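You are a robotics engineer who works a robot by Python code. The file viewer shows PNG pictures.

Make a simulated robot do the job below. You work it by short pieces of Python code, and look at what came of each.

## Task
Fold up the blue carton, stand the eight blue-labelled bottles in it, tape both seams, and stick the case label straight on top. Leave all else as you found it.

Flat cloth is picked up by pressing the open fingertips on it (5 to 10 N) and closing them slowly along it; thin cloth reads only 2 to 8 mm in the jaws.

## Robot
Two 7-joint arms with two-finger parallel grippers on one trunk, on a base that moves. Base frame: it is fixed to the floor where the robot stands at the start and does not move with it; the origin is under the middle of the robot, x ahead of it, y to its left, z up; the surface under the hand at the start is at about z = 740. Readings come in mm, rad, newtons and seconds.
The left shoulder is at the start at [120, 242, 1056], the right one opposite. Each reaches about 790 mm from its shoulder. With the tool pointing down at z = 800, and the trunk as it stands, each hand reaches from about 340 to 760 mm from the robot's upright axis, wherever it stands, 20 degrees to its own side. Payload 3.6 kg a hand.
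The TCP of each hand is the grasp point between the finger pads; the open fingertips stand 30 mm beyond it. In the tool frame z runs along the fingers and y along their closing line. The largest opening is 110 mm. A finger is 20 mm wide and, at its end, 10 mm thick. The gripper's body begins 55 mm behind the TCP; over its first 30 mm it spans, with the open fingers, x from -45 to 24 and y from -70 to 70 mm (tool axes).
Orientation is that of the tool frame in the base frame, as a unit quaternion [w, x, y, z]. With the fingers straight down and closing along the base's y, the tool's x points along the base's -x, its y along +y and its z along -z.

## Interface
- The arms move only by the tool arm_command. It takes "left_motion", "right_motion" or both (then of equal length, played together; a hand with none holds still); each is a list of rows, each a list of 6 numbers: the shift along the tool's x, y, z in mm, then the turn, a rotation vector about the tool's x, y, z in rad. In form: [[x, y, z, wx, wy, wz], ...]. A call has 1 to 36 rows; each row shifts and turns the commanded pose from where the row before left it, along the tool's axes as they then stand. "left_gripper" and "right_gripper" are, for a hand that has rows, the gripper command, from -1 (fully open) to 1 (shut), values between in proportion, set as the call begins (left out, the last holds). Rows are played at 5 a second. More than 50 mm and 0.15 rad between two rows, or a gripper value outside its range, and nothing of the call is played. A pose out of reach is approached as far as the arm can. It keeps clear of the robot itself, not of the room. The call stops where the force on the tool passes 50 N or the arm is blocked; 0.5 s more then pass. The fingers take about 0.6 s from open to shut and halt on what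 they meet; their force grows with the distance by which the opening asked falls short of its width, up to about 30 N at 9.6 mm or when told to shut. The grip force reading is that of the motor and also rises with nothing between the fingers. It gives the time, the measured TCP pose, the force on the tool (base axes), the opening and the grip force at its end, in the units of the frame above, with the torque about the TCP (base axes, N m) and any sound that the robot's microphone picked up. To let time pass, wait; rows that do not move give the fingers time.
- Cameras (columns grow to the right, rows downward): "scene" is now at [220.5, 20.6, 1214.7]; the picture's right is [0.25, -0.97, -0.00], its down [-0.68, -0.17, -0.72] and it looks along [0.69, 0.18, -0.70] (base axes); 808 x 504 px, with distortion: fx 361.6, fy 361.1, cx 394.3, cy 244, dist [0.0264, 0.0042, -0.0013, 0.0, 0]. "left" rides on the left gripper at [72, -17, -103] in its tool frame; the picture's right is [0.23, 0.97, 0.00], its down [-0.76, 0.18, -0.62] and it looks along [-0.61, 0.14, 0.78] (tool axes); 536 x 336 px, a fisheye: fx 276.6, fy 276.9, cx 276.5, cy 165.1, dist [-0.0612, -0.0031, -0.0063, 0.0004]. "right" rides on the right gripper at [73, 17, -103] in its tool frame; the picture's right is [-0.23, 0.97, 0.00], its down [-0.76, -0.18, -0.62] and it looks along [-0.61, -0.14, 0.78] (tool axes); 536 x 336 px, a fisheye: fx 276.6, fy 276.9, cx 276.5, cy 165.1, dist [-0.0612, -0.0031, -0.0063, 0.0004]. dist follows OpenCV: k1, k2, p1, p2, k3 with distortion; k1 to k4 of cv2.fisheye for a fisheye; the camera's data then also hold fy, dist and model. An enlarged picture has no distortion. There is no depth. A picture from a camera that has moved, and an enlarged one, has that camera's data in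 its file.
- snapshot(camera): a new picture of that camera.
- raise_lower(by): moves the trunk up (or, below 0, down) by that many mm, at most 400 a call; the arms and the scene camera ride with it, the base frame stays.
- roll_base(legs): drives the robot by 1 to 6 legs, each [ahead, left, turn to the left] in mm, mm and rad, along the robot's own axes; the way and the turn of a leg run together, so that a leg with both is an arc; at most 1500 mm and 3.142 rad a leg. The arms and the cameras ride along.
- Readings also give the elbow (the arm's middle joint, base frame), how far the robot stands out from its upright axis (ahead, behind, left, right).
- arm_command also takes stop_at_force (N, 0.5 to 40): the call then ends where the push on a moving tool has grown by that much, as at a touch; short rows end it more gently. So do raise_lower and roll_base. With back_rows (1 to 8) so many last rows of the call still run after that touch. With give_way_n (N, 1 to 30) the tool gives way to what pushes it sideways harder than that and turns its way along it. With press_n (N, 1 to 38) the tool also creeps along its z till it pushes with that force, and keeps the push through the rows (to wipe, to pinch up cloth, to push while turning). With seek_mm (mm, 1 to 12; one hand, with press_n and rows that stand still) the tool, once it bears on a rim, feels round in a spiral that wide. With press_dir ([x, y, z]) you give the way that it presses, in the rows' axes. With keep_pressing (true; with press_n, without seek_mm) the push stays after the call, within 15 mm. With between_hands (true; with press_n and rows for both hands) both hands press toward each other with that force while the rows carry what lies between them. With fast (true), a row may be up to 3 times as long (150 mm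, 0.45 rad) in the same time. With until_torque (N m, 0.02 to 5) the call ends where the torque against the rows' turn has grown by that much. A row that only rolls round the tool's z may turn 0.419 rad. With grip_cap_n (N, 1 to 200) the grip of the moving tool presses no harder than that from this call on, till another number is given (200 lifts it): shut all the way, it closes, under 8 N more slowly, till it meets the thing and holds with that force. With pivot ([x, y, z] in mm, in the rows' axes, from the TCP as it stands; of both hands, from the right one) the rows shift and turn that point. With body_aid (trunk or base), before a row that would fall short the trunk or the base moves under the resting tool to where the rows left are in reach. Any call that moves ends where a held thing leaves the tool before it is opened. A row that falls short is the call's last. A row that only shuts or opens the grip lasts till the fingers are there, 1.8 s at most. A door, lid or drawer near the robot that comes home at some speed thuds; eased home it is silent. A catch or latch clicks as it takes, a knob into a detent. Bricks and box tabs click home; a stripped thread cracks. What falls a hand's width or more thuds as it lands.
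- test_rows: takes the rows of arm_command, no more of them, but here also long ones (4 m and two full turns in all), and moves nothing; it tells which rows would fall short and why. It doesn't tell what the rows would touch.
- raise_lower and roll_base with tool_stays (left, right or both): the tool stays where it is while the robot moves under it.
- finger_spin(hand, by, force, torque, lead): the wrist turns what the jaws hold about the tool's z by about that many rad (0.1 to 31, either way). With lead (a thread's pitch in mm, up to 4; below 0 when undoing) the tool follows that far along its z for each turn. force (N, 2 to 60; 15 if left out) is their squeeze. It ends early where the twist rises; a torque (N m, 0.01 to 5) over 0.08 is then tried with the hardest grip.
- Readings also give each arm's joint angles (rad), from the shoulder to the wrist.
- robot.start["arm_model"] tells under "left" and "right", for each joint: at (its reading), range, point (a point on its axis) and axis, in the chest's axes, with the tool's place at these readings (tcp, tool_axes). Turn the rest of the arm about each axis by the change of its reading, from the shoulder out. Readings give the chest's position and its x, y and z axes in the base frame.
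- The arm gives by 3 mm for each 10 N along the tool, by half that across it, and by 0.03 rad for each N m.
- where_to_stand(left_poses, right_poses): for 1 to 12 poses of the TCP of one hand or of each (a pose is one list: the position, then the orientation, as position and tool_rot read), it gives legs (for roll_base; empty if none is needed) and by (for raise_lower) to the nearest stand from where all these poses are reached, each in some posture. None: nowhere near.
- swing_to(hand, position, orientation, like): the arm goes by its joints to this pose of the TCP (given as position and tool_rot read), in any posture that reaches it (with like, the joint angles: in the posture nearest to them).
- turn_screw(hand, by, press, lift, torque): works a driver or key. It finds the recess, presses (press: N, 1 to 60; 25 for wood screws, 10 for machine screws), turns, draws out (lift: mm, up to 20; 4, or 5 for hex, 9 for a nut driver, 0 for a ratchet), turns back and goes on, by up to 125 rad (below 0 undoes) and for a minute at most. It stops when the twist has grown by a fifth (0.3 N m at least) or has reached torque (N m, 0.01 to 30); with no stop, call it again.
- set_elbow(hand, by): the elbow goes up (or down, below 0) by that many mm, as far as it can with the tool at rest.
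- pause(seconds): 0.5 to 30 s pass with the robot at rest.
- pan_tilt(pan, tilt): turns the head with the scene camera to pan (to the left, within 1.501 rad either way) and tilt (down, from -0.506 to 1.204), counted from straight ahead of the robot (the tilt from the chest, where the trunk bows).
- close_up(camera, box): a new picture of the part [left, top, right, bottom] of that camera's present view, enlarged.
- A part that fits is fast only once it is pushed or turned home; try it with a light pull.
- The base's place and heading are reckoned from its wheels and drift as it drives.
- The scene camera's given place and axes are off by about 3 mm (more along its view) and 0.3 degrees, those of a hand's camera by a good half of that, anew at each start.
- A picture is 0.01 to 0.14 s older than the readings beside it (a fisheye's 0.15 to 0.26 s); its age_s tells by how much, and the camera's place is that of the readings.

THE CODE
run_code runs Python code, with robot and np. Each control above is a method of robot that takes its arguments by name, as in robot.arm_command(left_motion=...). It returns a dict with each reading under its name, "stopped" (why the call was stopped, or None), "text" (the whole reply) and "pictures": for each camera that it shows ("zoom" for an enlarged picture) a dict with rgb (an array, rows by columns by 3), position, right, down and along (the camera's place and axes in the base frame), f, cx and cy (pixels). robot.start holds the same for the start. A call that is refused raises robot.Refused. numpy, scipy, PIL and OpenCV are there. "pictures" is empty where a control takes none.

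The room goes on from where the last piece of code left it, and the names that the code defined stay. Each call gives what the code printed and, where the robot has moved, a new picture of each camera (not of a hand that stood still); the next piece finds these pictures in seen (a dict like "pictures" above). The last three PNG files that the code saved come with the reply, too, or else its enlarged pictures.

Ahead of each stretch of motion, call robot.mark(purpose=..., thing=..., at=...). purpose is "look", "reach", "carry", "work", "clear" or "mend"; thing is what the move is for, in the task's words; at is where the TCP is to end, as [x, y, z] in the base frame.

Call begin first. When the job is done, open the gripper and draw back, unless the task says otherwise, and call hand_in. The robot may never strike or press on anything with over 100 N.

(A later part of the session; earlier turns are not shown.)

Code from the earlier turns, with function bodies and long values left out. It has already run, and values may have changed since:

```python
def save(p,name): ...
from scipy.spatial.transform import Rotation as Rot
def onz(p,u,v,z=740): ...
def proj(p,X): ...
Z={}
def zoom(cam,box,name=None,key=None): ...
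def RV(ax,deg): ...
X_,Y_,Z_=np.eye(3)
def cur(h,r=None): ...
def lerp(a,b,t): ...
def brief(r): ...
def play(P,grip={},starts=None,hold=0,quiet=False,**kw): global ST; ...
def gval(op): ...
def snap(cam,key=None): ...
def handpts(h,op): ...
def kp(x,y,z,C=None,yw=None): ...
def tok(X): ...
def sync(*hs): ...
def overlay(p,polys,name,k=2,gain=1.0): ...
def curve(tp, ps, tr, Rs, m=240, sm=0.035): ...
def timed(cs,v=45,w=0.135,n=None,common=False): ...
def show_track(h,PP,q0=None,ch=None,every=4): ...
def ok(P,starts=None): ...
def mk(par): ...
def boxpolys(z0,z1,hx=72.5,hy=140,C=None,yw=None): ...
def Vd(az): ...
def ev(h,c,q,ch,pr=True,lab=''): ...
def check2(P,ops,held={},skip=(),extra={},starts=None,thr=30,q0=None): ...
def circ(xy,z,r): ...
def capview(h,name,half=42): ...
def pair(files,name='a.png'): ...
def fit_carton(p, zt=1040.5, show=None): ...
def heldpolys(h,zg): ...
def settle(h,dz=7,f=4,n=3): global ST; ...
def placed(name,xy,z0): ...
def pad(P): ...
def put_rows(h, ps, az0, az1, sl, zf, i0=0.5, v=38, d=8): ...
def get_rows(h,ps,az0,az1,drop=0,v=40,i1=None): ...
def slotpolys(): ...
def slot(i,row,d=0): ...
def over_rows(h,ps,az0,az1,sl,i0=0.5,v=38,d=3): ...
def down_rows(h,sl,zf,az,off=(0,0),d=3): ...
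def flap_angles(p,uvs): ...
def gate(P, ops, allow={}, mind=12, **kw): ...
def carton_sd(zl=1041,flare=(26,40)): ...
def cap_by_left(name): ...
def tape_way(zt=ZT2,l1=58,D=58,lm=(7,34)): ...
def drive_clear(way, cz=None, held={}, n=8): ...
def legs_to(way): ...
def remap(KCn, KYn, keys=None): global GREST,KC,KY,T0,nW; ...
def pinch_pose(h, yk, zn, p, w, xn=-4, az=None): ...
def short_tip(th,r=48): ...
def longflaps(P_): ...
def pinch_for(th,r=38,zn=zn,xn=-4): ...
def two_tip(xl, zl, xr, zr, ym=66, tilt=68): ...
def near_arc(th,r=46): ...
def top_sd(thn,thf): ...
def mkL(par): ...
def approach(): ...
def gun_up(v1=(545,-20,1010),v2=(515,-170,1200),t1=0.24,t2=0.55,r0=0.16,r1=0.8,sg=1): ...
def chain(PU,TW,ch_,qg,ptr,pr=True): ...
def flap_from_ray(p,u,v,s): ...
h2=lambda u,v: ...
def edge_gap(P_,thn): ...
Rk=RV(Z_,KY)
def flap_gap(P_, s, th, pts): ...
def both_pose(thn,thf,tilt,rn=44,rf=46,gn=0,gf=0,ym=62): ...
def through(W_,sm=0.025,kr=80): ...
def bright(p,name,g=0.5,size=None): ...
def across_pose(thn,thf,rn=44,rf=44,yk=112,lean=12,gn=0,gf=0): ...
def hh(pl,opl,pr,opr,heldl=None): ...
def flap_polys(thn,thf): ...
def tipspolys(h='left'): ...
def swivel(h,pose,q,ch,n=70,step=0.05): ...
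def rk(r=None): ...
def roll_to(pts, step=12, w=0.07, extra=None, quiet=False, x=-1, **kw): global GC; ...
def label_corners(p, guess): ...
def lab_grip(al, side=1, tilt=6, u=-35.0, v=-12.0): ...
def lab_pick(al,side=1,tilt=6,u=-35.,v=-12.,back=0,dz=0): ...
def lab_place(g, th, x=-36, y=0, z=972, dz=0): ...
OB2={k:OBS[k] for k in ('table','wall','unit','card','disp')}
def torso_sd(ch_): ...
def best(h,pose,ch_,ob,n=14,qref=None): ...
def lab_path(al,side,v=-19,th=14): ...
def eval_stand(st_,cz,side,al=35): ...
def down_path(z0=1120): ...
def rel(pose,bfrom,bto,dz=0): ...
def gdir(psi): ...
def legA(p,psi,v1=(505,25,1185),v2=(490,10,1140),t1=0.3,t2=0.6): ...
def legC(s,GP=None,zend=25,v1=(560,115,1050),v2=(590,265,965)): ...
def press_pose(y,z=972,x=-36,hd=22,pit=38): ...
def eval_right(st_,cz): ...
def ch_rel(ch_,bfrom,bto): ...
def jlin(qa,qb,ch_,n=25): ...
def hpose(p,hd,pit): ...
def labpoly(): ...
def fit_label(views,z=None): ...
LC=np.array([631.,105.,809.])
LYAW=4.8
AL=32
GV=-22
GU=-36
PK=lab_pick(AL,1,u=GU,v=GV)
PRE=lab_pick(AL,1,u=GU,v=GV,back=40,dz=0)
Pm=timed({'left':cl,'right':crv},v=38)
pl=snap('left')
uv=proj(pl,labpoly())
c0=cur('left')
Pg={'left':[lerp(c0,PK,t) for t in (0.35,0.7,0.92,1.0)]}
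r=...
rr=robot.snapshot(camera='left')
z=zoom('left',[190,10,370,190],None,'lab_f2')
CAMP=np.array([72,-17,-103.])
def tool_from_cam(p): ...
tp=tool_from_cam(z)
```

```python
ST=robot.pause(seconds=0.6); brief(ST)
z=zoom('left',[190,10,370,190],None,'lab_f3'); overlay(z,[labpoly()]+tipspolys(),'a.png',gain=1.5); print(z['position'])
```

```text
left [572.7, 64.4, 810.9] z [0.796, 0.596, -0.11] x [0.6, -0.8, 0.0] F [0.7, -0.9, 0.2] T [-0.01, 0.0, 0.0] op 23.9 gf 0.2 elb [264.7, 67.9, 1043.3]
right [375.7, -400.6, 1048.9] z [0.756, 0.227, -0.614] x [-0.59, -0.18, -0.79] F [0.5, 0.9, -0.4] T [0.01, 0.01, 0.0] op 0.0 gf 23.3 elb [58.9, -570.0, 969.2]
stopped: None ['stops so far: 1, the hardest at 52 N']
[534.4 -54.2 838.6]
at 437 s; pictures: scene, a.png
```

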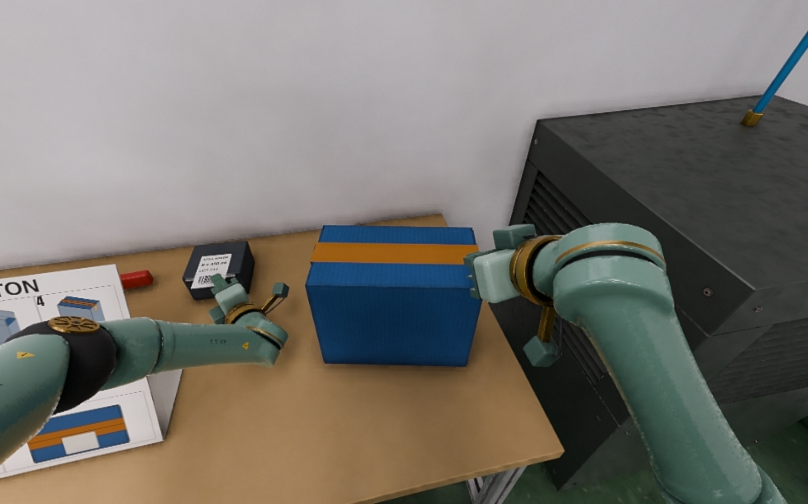

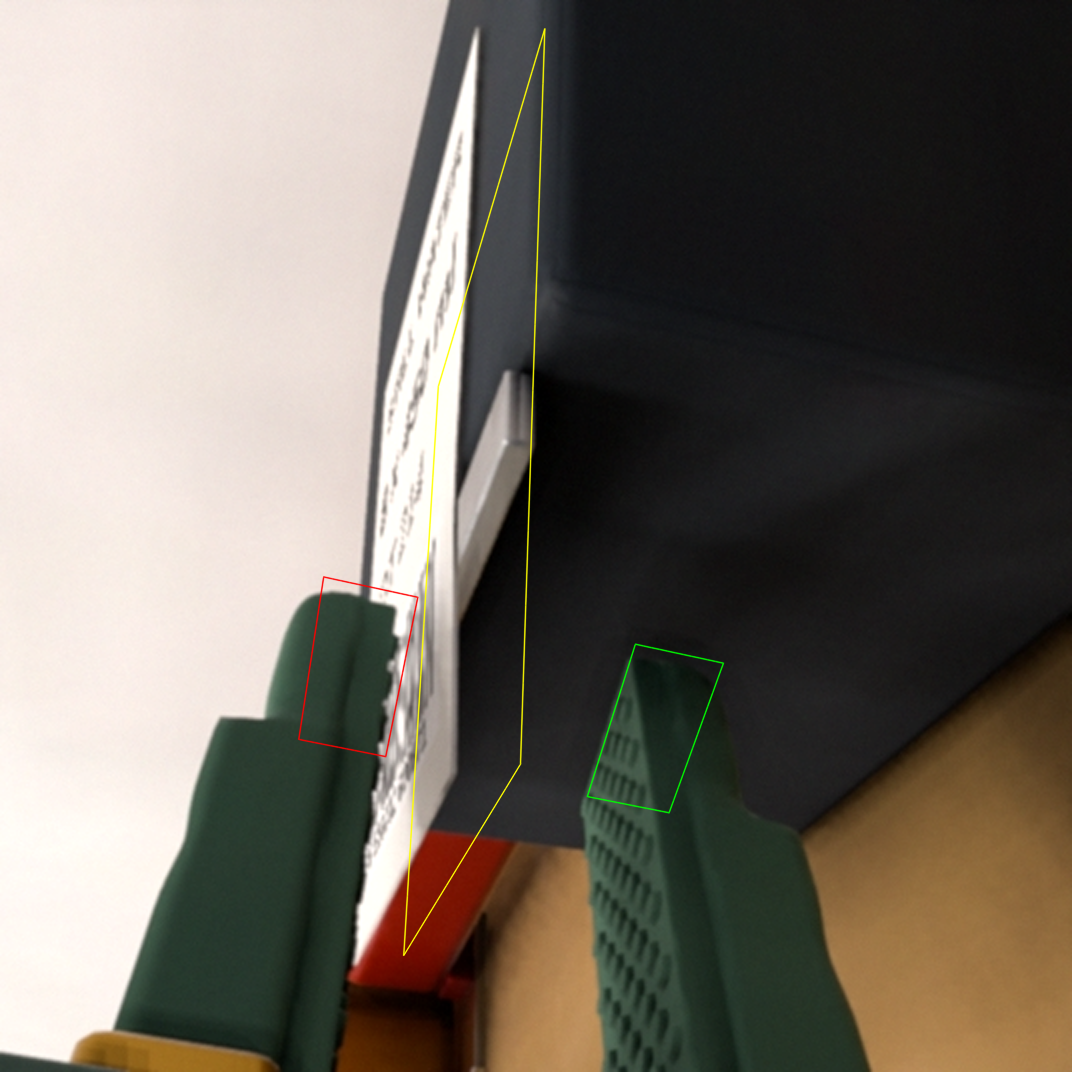

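```python
from scipy.optimize import least_squares
C=(np.array([(387,385),(477,27),(457,775),(354,965)],float)+[12,-6]+0.5)/2-0.5
def res(x):
    X=np.array([[x[0],x[1],x[2]]+RV(Z_,LYAW)@np.array([a*49.7,b*32.7,0]) for a,b in ((1,1),(1,-1),(-1,-1),(-1,1))]); return np.r_[(proj(z,X)-C).ravel(),(x[:2]-LC[:2])*0.5]
o=least_squares(res,LC); print(o.x.round(1),o.fun.round(1))
```

```text
[629.2 103.9 815. ] [ 1.6  3.7  4.7 -0.7 -3.2 -2.  -2.3  0.4 -0.9 -0.6]
at 437 s; pictures: none, as the robot has not moved
```

```python
LC=np.array([630.5,104.8,815.]); PK=lab_pick(AL,1,tilt=2.5,u=GU,v=GV+1)
sync('left'); c0=cur('left')
r=play({'left':[lerp(c0,PK,0.6),PK]},hold=1,quiet=True); d=cur('left')[0]-PK[0]; print(d,cur('left')[1][:,2],r['left_force'])
if abs(d[2])<2.2:
    ST=robot.arm_command(left_motion=[[0]*6]*3,left_gripper=1.0); brief(ST)
z=zoom('left',[190,10,370,190],None,'lab_h'); overlay(z,[labpoly()]+tipspolys(),'a.png',gain=1.5)
z=zoom('scene',[180,245,260,315],None,'lab_i'); overlay(z,[labpoly()]+tipspolys(),'b.png',gain=1.3)
```

```text
[ 0.22 -0.5  -1.05] [ 0.8   0.6  -0.04] [0.2, 0.7, 0.2]
left [573.2, 62.2, 817.2] z [0.799, 0.6, -0.034] x [0.6, -0.8, -0.0] F [-1.1, 0.3, 2.8] T [0.12, -0.16, 0.03] op 0.1 gf 30.0 elb [264.1, 58.7, 1039.8]
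right [375.3, -400.8, 1049.0] z [0.756, 0.227, -0.614] x [-0.59, -0.18, -0.79] F [0.0, 1.0, 0.2] T [0.0, 0.01, 0.0] op 0.0 gf 23.3 elb [58.9, -570.0, 969.2]
stopped: None ["left joints allow a turn about the tool's z of: [1.396, -5.411]", 'stops so far: 1, the hardest at 52 N']
at 438 s; pictures: scene, left, a.png, b.png
```

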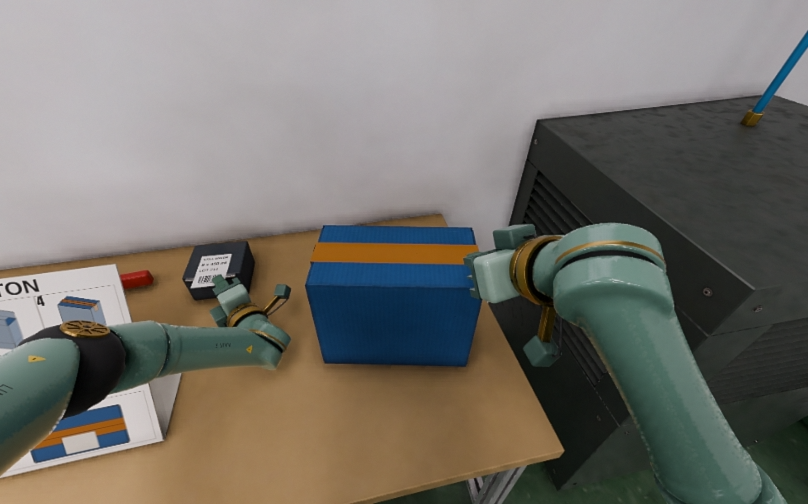

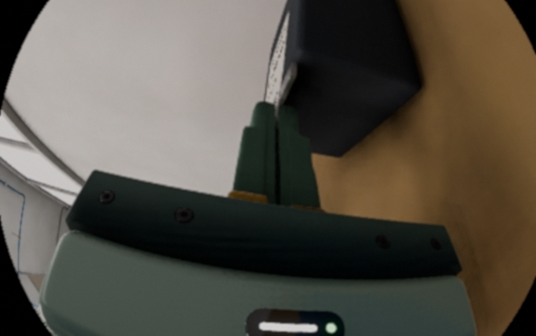

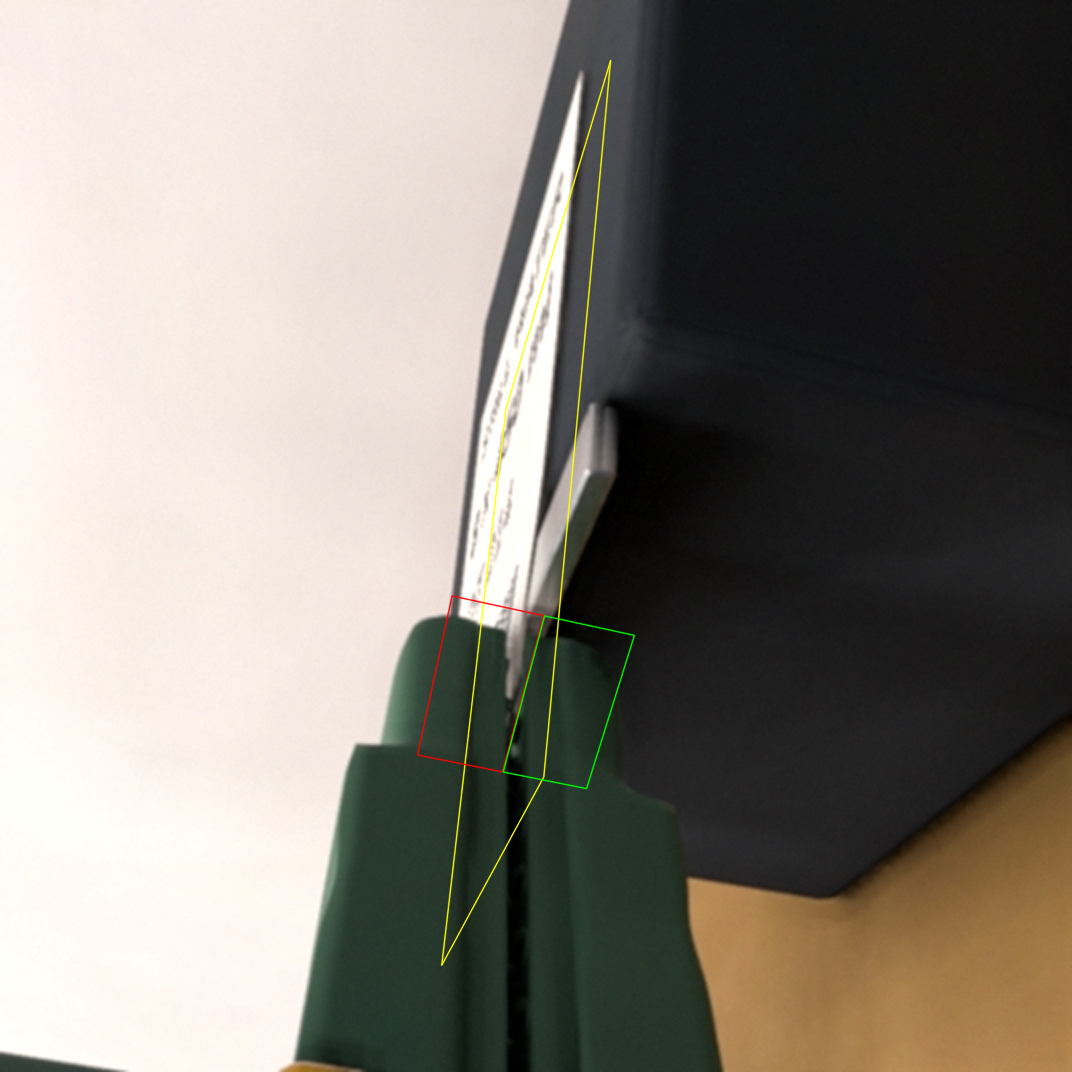

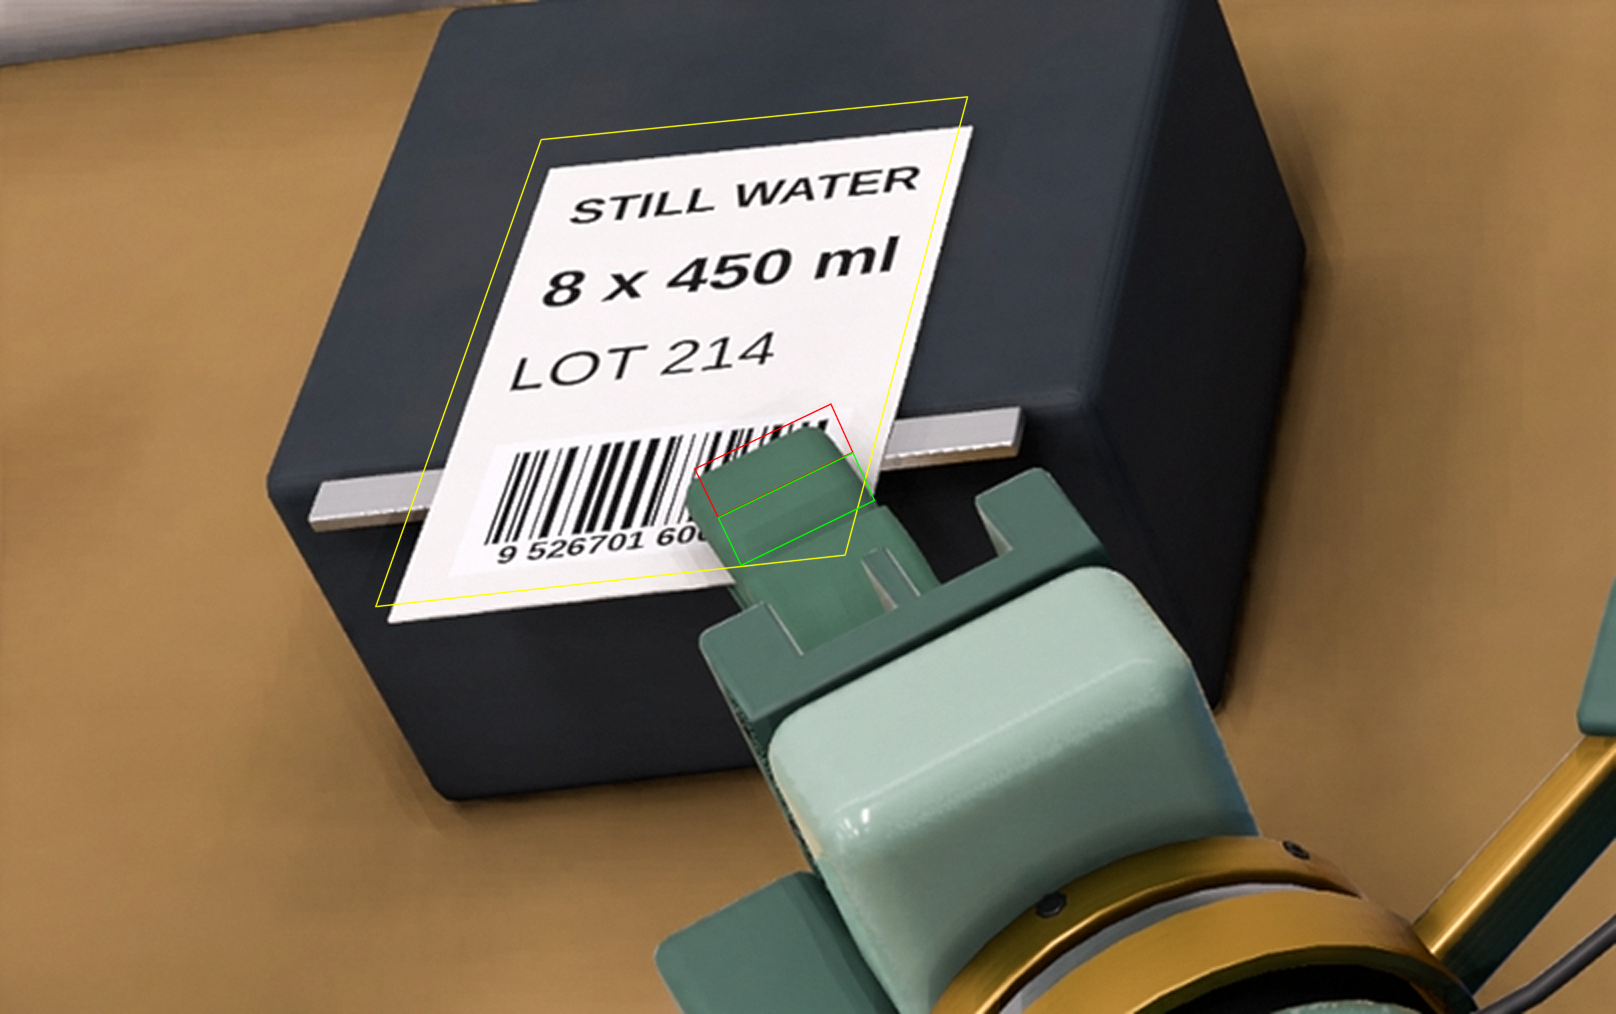

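```python
sync('left'); c0=cur('left'); GRIPL=c0; ul=RV(Z_,LYAW)@X_
robot.mark(purpose='carry',thing='case label',at=[float(v) for v in lab_place(lab_grip(AL,1,u=GU,v=GV),16)[0]])
Pp={'left':[(c0[0]-ul*a+Z_*b,c0[1]) for a,b in ((3,3),(8,9),(14,18),(18,28))]}
if ok(Pp):
    r=play(Pp,stop_at_force=12); print(r.get('heard'))
z=zoom('left',[190,10,370,190],None,'lab_j'); save(z,'a.png')
z=zoom('scene',[170,235,260,315],None,'lab_k'); save(z,'b.png')
```

```text
TEST: every row is in reach
left [555.0, 60.9, 842.9] z [0.8, 0.598, -0.042] x [0.6, -0.8, -0.0] F [0.1, 0.0, -0.1] T [-0.07, 0.02, 0.0] op 0.1 gf 30.2 elb [260.9, 95.3, 1054.0]
right [375.7, -400.6, 1048.9] z [0.756, 0.227, -0.614] x [-0.59, -0.18, -0.79] F [0.1, -0.4, 0.5] T [0.03, -0.01, -0.01] op 0.0 gf 23.6 elb [58.9, -570.0, 969.2]
stopped: None ["left joints allow a turn about the tool's z of: [1.571, -5.585]", 'stops so far: 1, the hardest at 52 N']
None
at 441 s; pictures: scene, left, a.png, b.png
```

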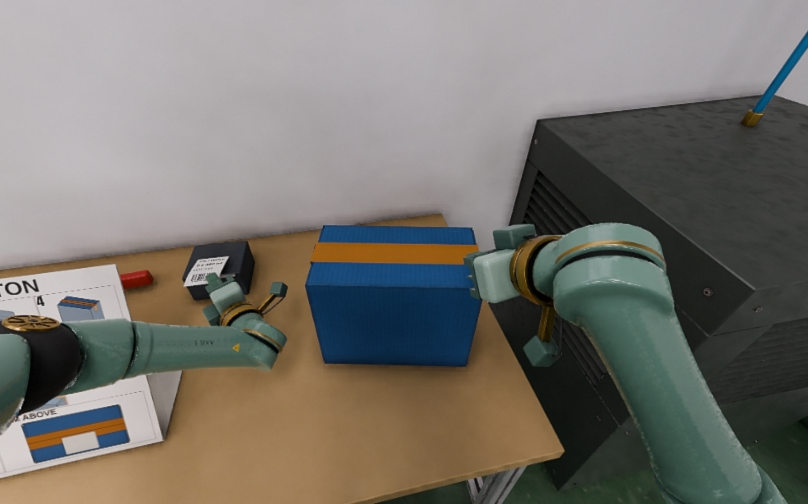

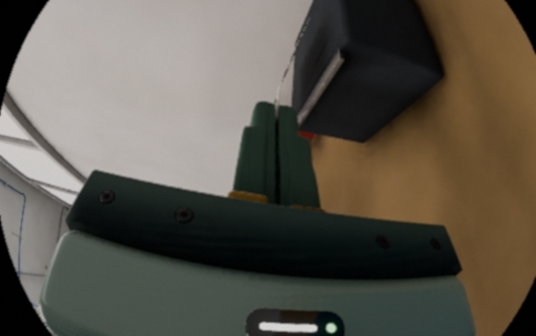

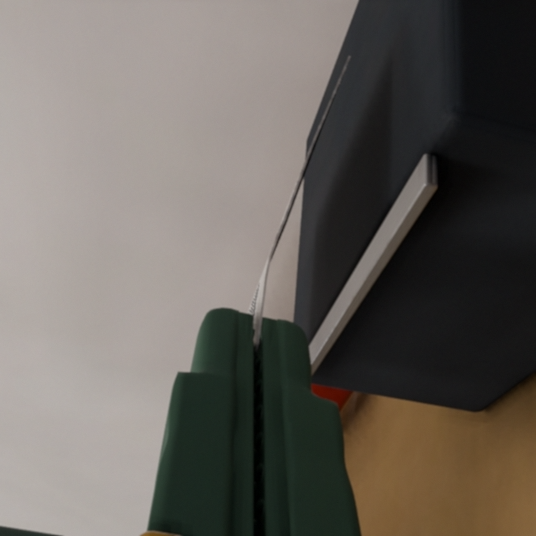

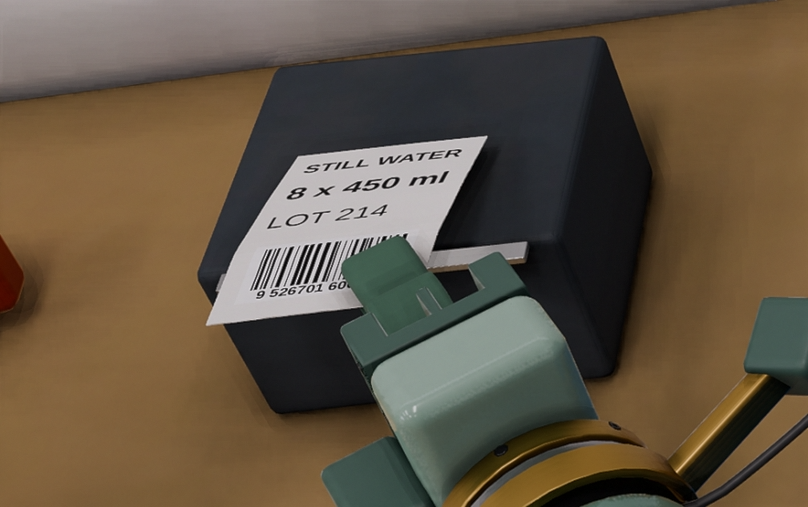

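```python
gL=lab_grip(AL,1,u=GU,v=GV)
def lab_at(th,h,x=-36.5,y=0,yaw=0):
    # gripped strip pitched by th; the pinch (tips' centre) h above the top; x,y: where the label's centre is to lie
    RL=Rk@RV(Z_,-90+yaw)@RV(Y_,th); tip=kp(x,y,971.5)+Rk@RV(Z_,-90+yaw)@np.array([GU+2,GV,0])+[0,0,h]
    R=RL@gL[1]; return (tip-30*R[:,2],R)
def lab_pts(pose,droop=(0,11,16)):
    # label outline in the base frame for a tool pose
    RL=pose[1]@gL[1].T; o=pose[0]-RL@gL[0]; p=np.array([-49.7,0,0]); L_=[p]
    for d in droop: p=p+33.1*np.array([np.cos(np.radians(d)),0,-np.sin(np.radians(d))]); L_.append(p)
    X=[q+[0,32.7,0] for q in L_]+[q-[0,32.7,0] for q in L_[::-1]]; X=X+[X[0]]
    return np.array([o+RL@q for q in X])
LABH=(lab_pts((np.zeros(3),np.eye(3))))
z=Z['lab_k']; overlay(z,[lab_pts(cur('left'))],'a.png')
sync('left'); c0=cur('left'); HOV=lab_at(15,62)
print(np.array([tok(x) for x in lab_pts(HOV)]).round(0))
cl=curve([0,0.3,0.55,0.8,1],[c0[0],np.array([545,35,985.]),np.array([530,-75,1055.]),np.array([470,-185,1062.]),HOV[0]],[0,0.2,0.97,1],[c0[1],c0[1],HOV[1],HOV[1]],sm=0.05)
Pm=timed({'left':cl},v=40,w=0.13)
g=gate(Pm,{'left':0,'right':0},mind=15,held={'left':LABH},thr=60); print(g)
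Q,PT=show_track('left',Pm['left']+[lab_at(15,14)],every=3)
D=handpts('left',0)
for th in (13,15,18): pp=lab_at(th,14); print(th,{k:round(float(OB2['top'](pp[0]+v@pp[1].T).min())) for k,v in D.items()})
```

```text
[[  -4.   47. 1037.]
 [  -4.   15. 1028.]
 [  -4.  -14. 1014.]
 [  -4.  -43.  997.]
 [ -69.  -43.  997.]
 [ -69.  -14. 1014.]
 [ -69.   15. 1028.]
 [ -69.   47. 1037.]
 [  -4.   47. 1037.]]
left 18 rows E0 mg0.36 dq0.16 [ 1.68  1.07 -2.05  2.11 -0.73 -0.38 -2.54]
arm-arm 95 17 [(('left', 'held', 'carton'), (23.9, 17)), (('left', 'hand', 'carton'), (28.5, 17)), (('left', 'held', 'disp'), (34.7, 0)), (('left', 'arm', 'carton'), (40.4, 2)), (('left', 'hand', 'disp'), (53.0, 0))]
TEST: every row is in reach
True
left rows 19 E0 margin 0.36 maxstep 0.21
   0 [ 1.06  0.71 -1.78  1.24  0.36 -1.93 -1.8 ] [ 262.  105. 1064.]
   3 [ 1.23  0.93 -1.76  1.69  0.38 -2.02 -1.98] [ 259.  159. 1120.]
   6 [ 1.45  1.06 -1.92  1.96  0.16 -1.7  -2.24] [ 250.  188. 1166.]
   9 [ 1.62  1.1  -2.01  2.09 -0.01 -1.32 -2.47] [ 247.  197. 1195.]
   12 [ 1.72  1.09 -2.08  2.15 -0.2  -0.96 -2.6 ] [ 250.  194. 1209.]
   15 [ 1.74  1.08 -2.1   2.12 -0.53 -0.54 -2.6 ] [ 252.  193. 1212.]
   18 [ 1.47  1.04 -1.95  2.02 -0.94 -0.4  -2.42] [ 254.  184. 1169.]
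13 {'fing': 2, 'body': 2, 'cam': 95, 'wrist': 51}
15 {'fing': 1, 'body': 4, 'cam': 96, 'wrist': 52}
18 {'fing': 1, 'body': 8, 'cam': 99, 'wrist': 55}
at 441 s; pictures: scene, a.png
```

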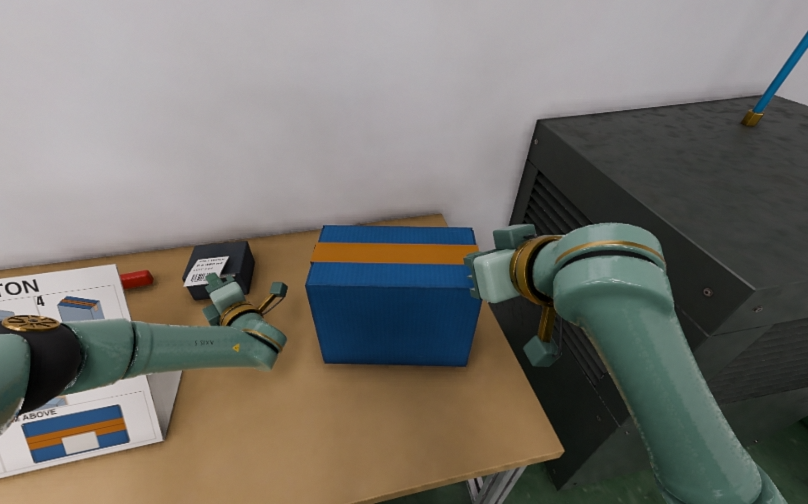

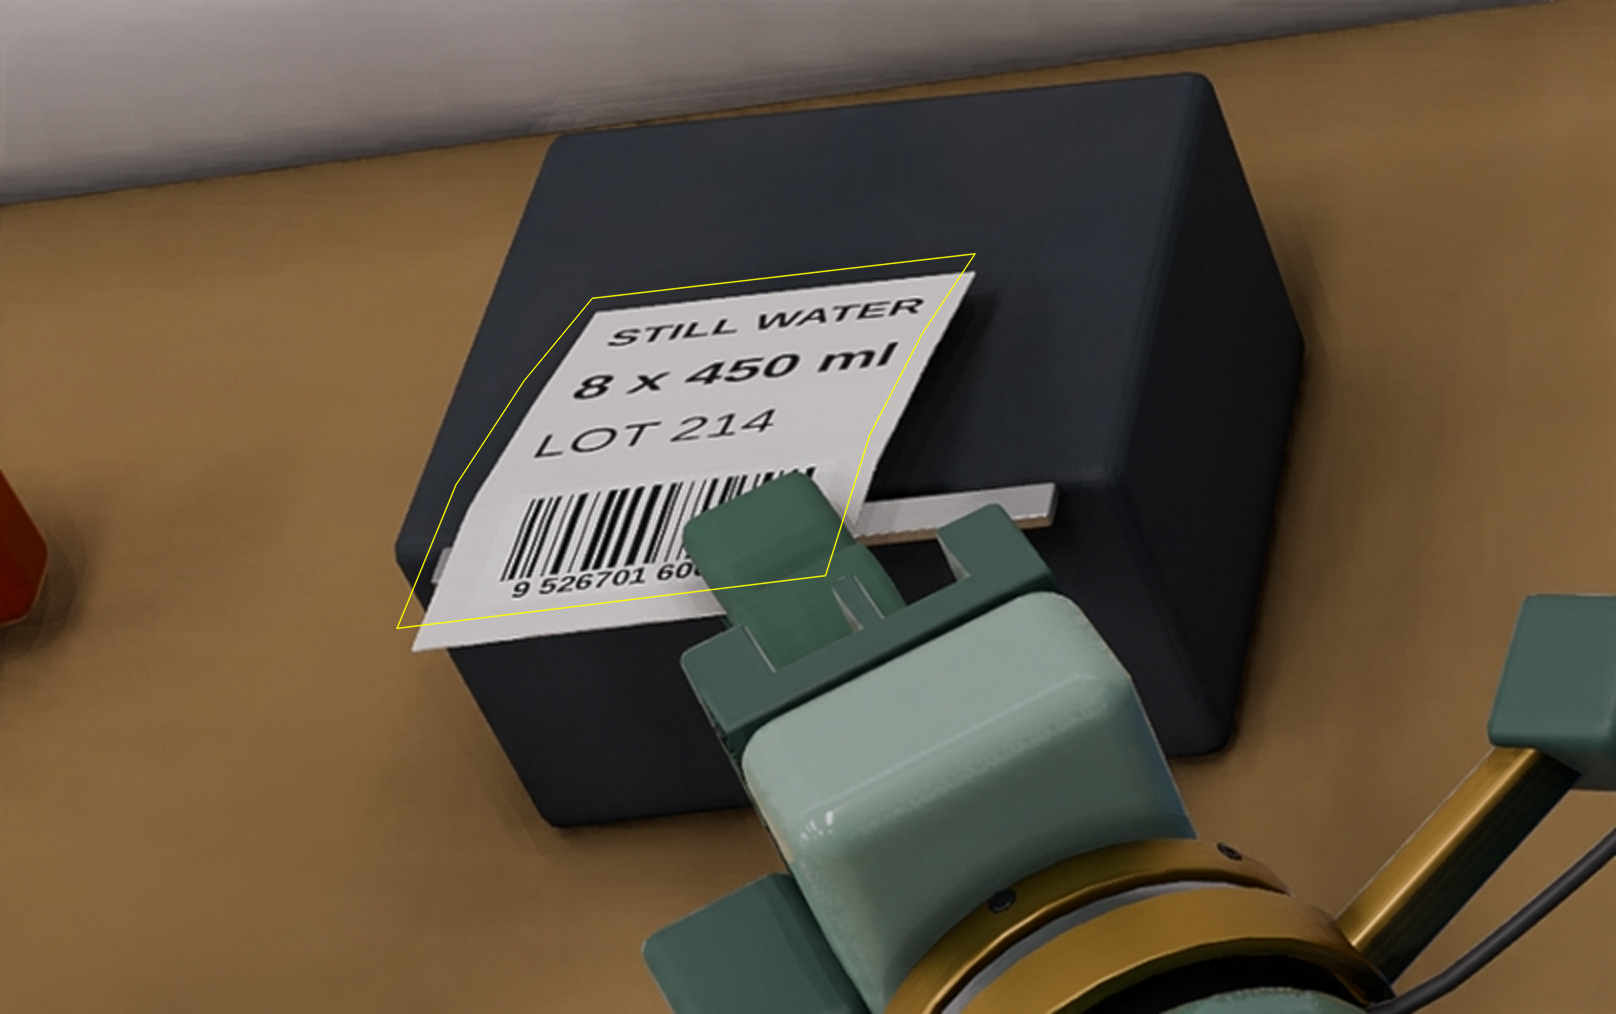

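```python
zk=zoom('scene',[295,215,495,300],None,'top_free'); overlay(zk,boxpolys(740,971,hy=138.5)+[np.array([kp(s*24,-139,971.5),kp(s*24,138,971.5)]) for s in (-1,1)],'a.png',gain=1.5)
robot.mark(purpose='carry',thing='case label',at=[float(v) for v in lab_at(18,15)[0]])
r=play(Pm,hold=1); print(cur('left')[0]-HOV[0],np.degrees(Rot.from_matrix(cur('left')[1]@HOV[1].T).as_rotvec()),r['left_joint angles'])
z=zoom('scene',[295,205,495,310],None,'hov1'); overlay(z,boxpolys(740,971,hy=138.5)[:1]+[lab_pts(cur('left'))],'b.png',gain=1.3)
```

```text
left [421.7, -224.9, 1041.5] z [0.455, -0.863, -0.219] x [-0.89, -0.43, -0.14] F [0.8, -0.7, 0.0] T [0.0, -0.03, -0.03] op 0.1 gf 30.0 elb [254.2, 189.6, 1205.9]
right [375.8, -400.4, 1048.9] z [0.757, 0.225, -0.614] x [-0.59, -0.18, -0.79] F [-0.3, -0.4, -0.7] T [-0.01, -0.03, 0.03] op 0.0 gf 23.2 elb [57.5, -568.9, 968.6]
stopped: None ["left joints allow a turn about the tool's z of: [0.873, -6.283]", 'stops so far: 1, the hardest at 52 N']
[ 1.37 -1.32  1.42] [ 0.03 -0.1  -0.05] [1.698, 1.07, -2.056, 2.114, -0.723, -0.38, -2.541]
at 445 s; pictures: scene, left, a.png, b.png
```

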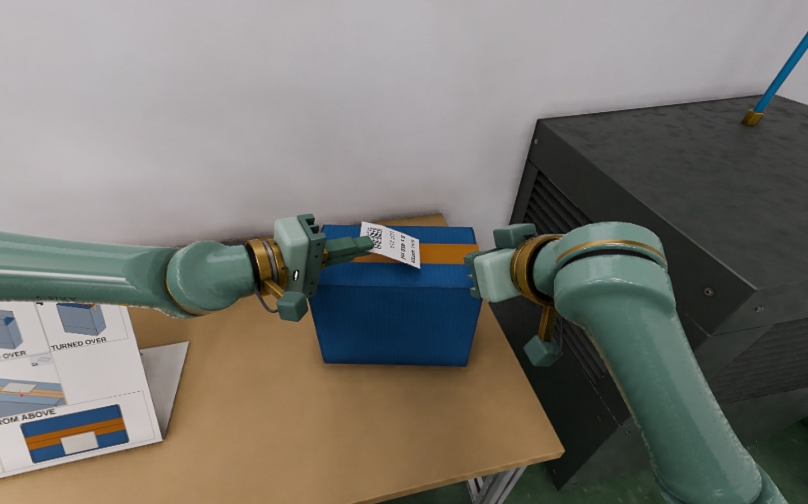

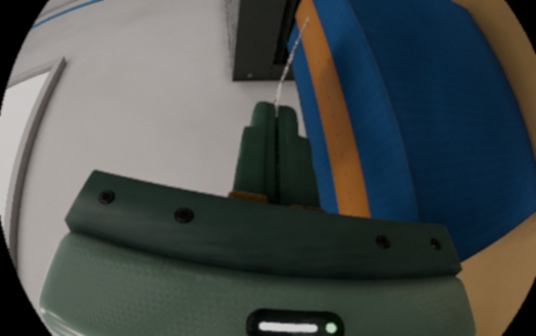

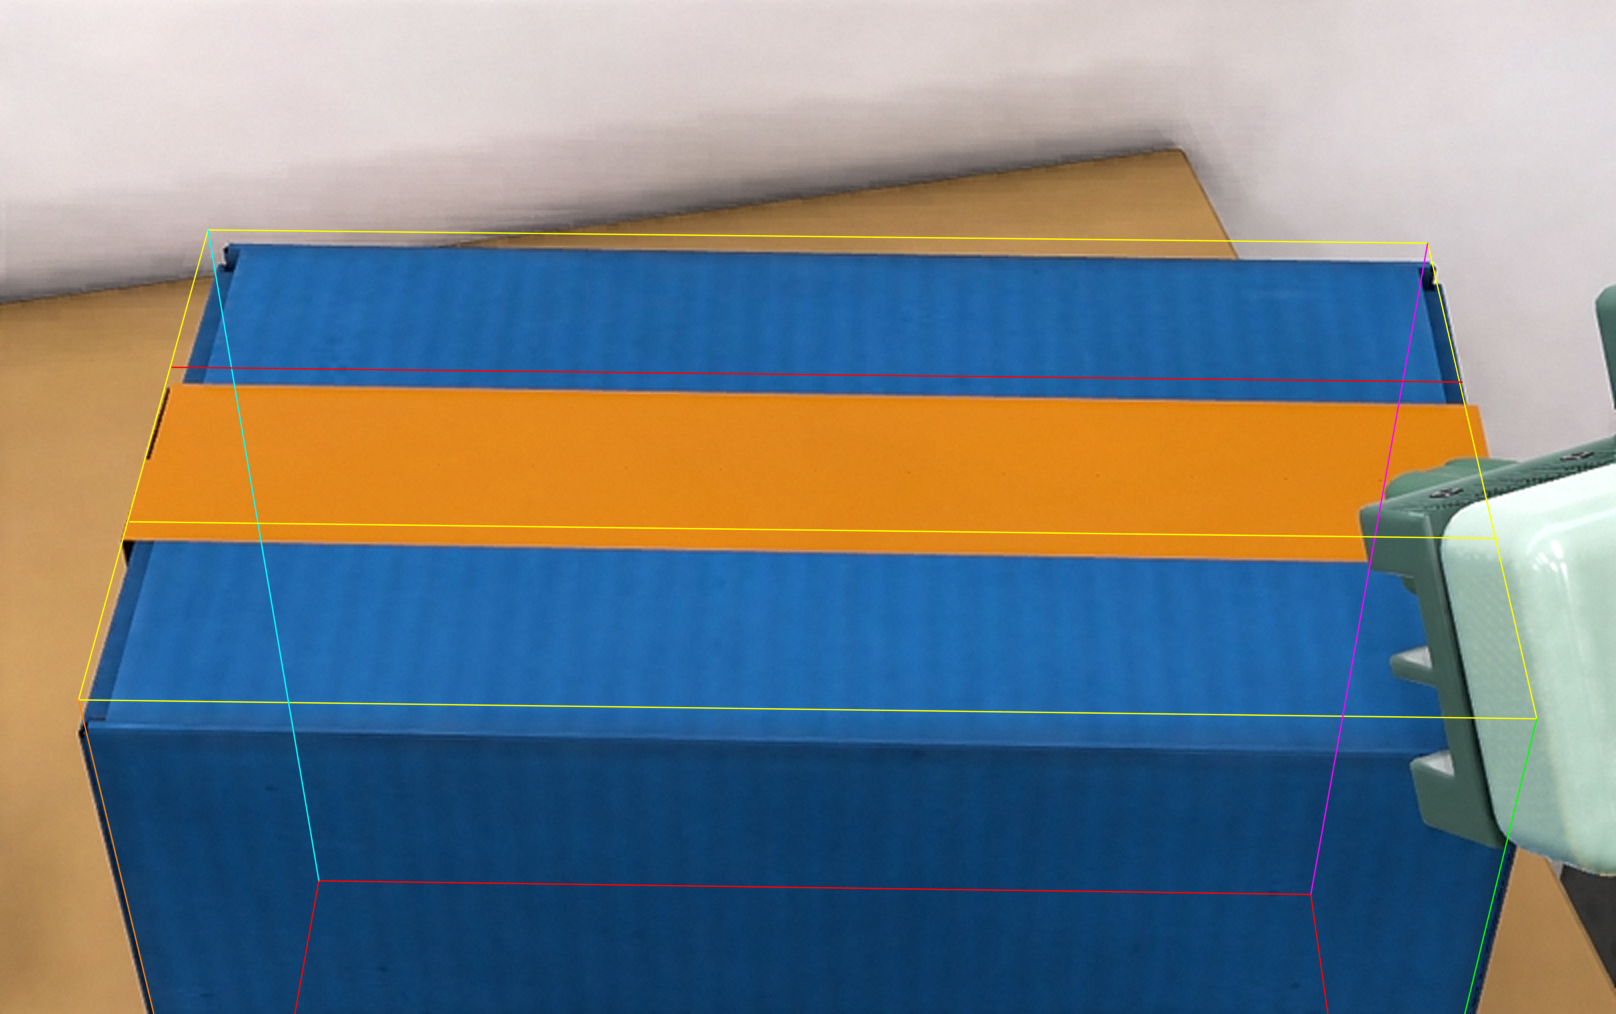

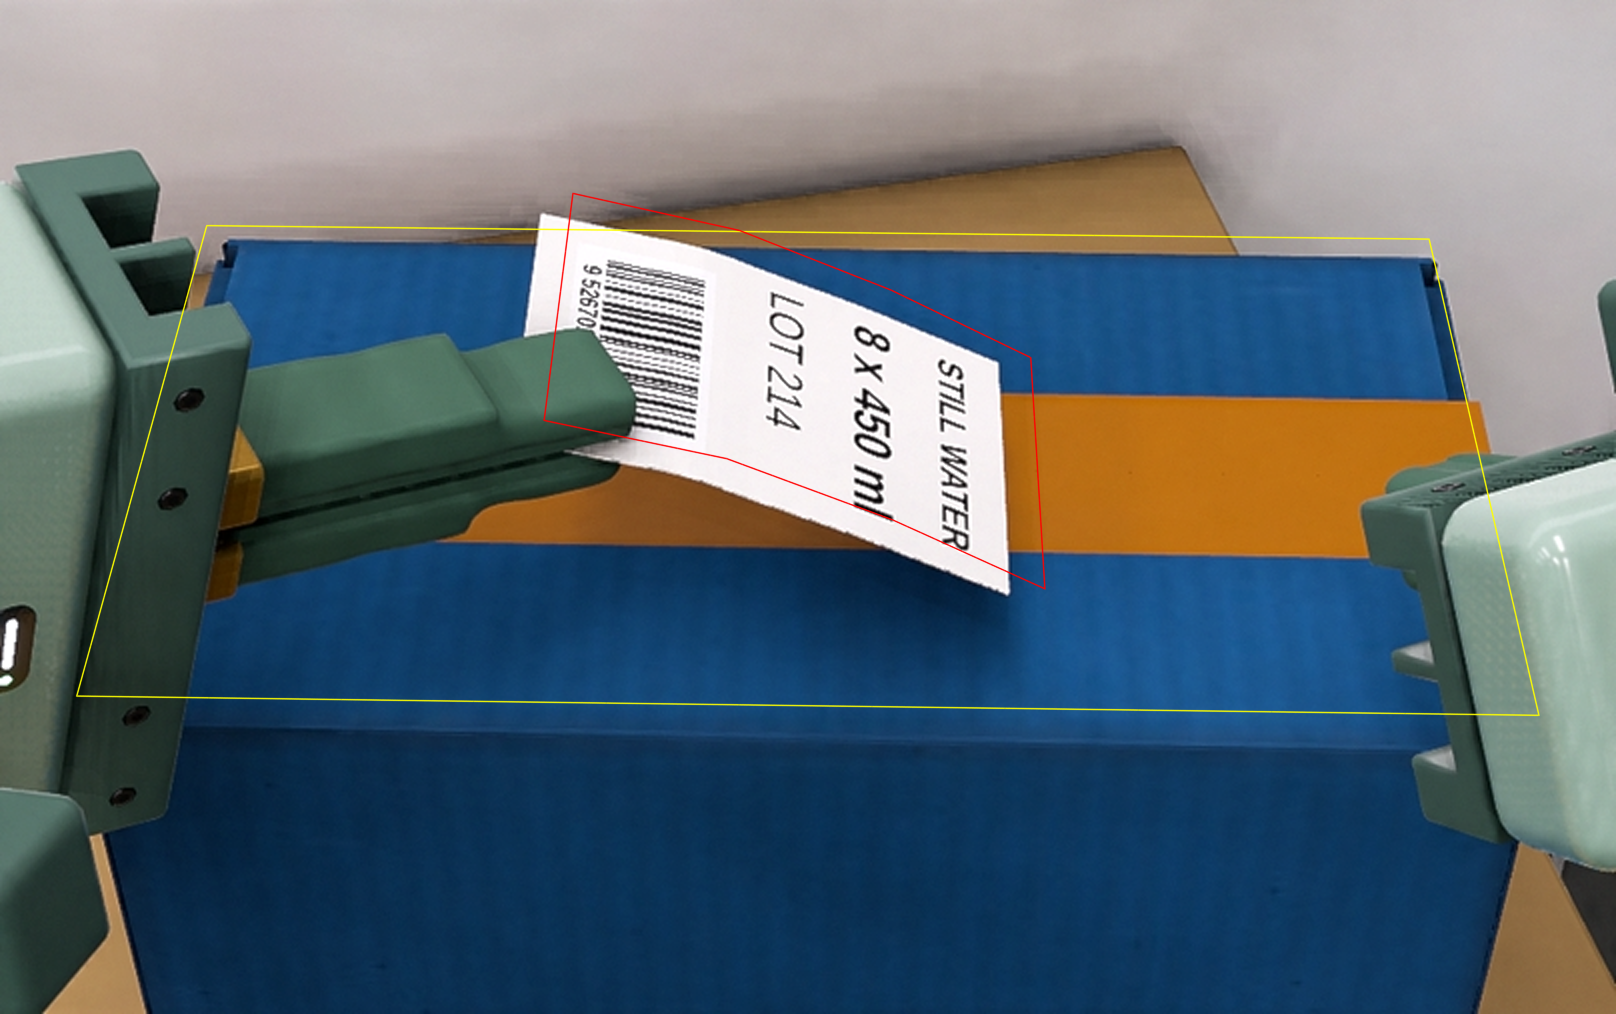

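```python
def px(p,uv,k=2): return (np.array(uv,float)+0.5)/k-0.5
# carton in the scene camera
e1=[tok(onz(zk,*px(zk,uv),971.5)) for uv in ((185,384),(1470,405),(135,541),(1365,561),(245,246),(1415,263),(110,724),(1440,750))]
print(np.array(e1).round(1))
for a,b in ((0,1),(2,3),(4,5),(6,7)): d=e1[a]-e1[b]; print('yaw',round(float(-np.degrees(np.arctan2(d[0],d[1]))),2),end='; ')
zr=zoom('right',[200,0,536,150],None,'hov_r'); zl=zoom('left',[230,0,460,230],None,'hov_l')
tp=[np.array([kp(s*24,-139,971.5),kp(s*24,138,971.5)]) for s in (-1,1)]
overlay(zr,boxpolys(740,971,hy=138.5)[:1]+[lab_pts(cur('left'))]+tp,'a.png',gain=1.3); overlay(zl,boxpolys(740,971,hy=138.5)[:1]+[lab_pts(cur('left'))]+tp+tipspolys(),'b.png',gain=1.3)
zs=zoom('scene',[345,212,435,275],'c.png','hov_s')
```

```text
[[  18.4  134.   971.5]
 [  16.4 -139.5  971.5]
 [ -29.7  135.6  971.5]
 [ -31.1 -111.3  971.5]
 [  65.9  128.8  971.5]
 [  64.4 -134.6  971.5]
 [ -79.2  131.   971.5]
 [ -81.3 -119.   971.5]]
yaw -0.41; yaw -0.32; yaw -0.33; yaw -0.49;
at 445 s; pictures: a.png, b.png, c.png
```

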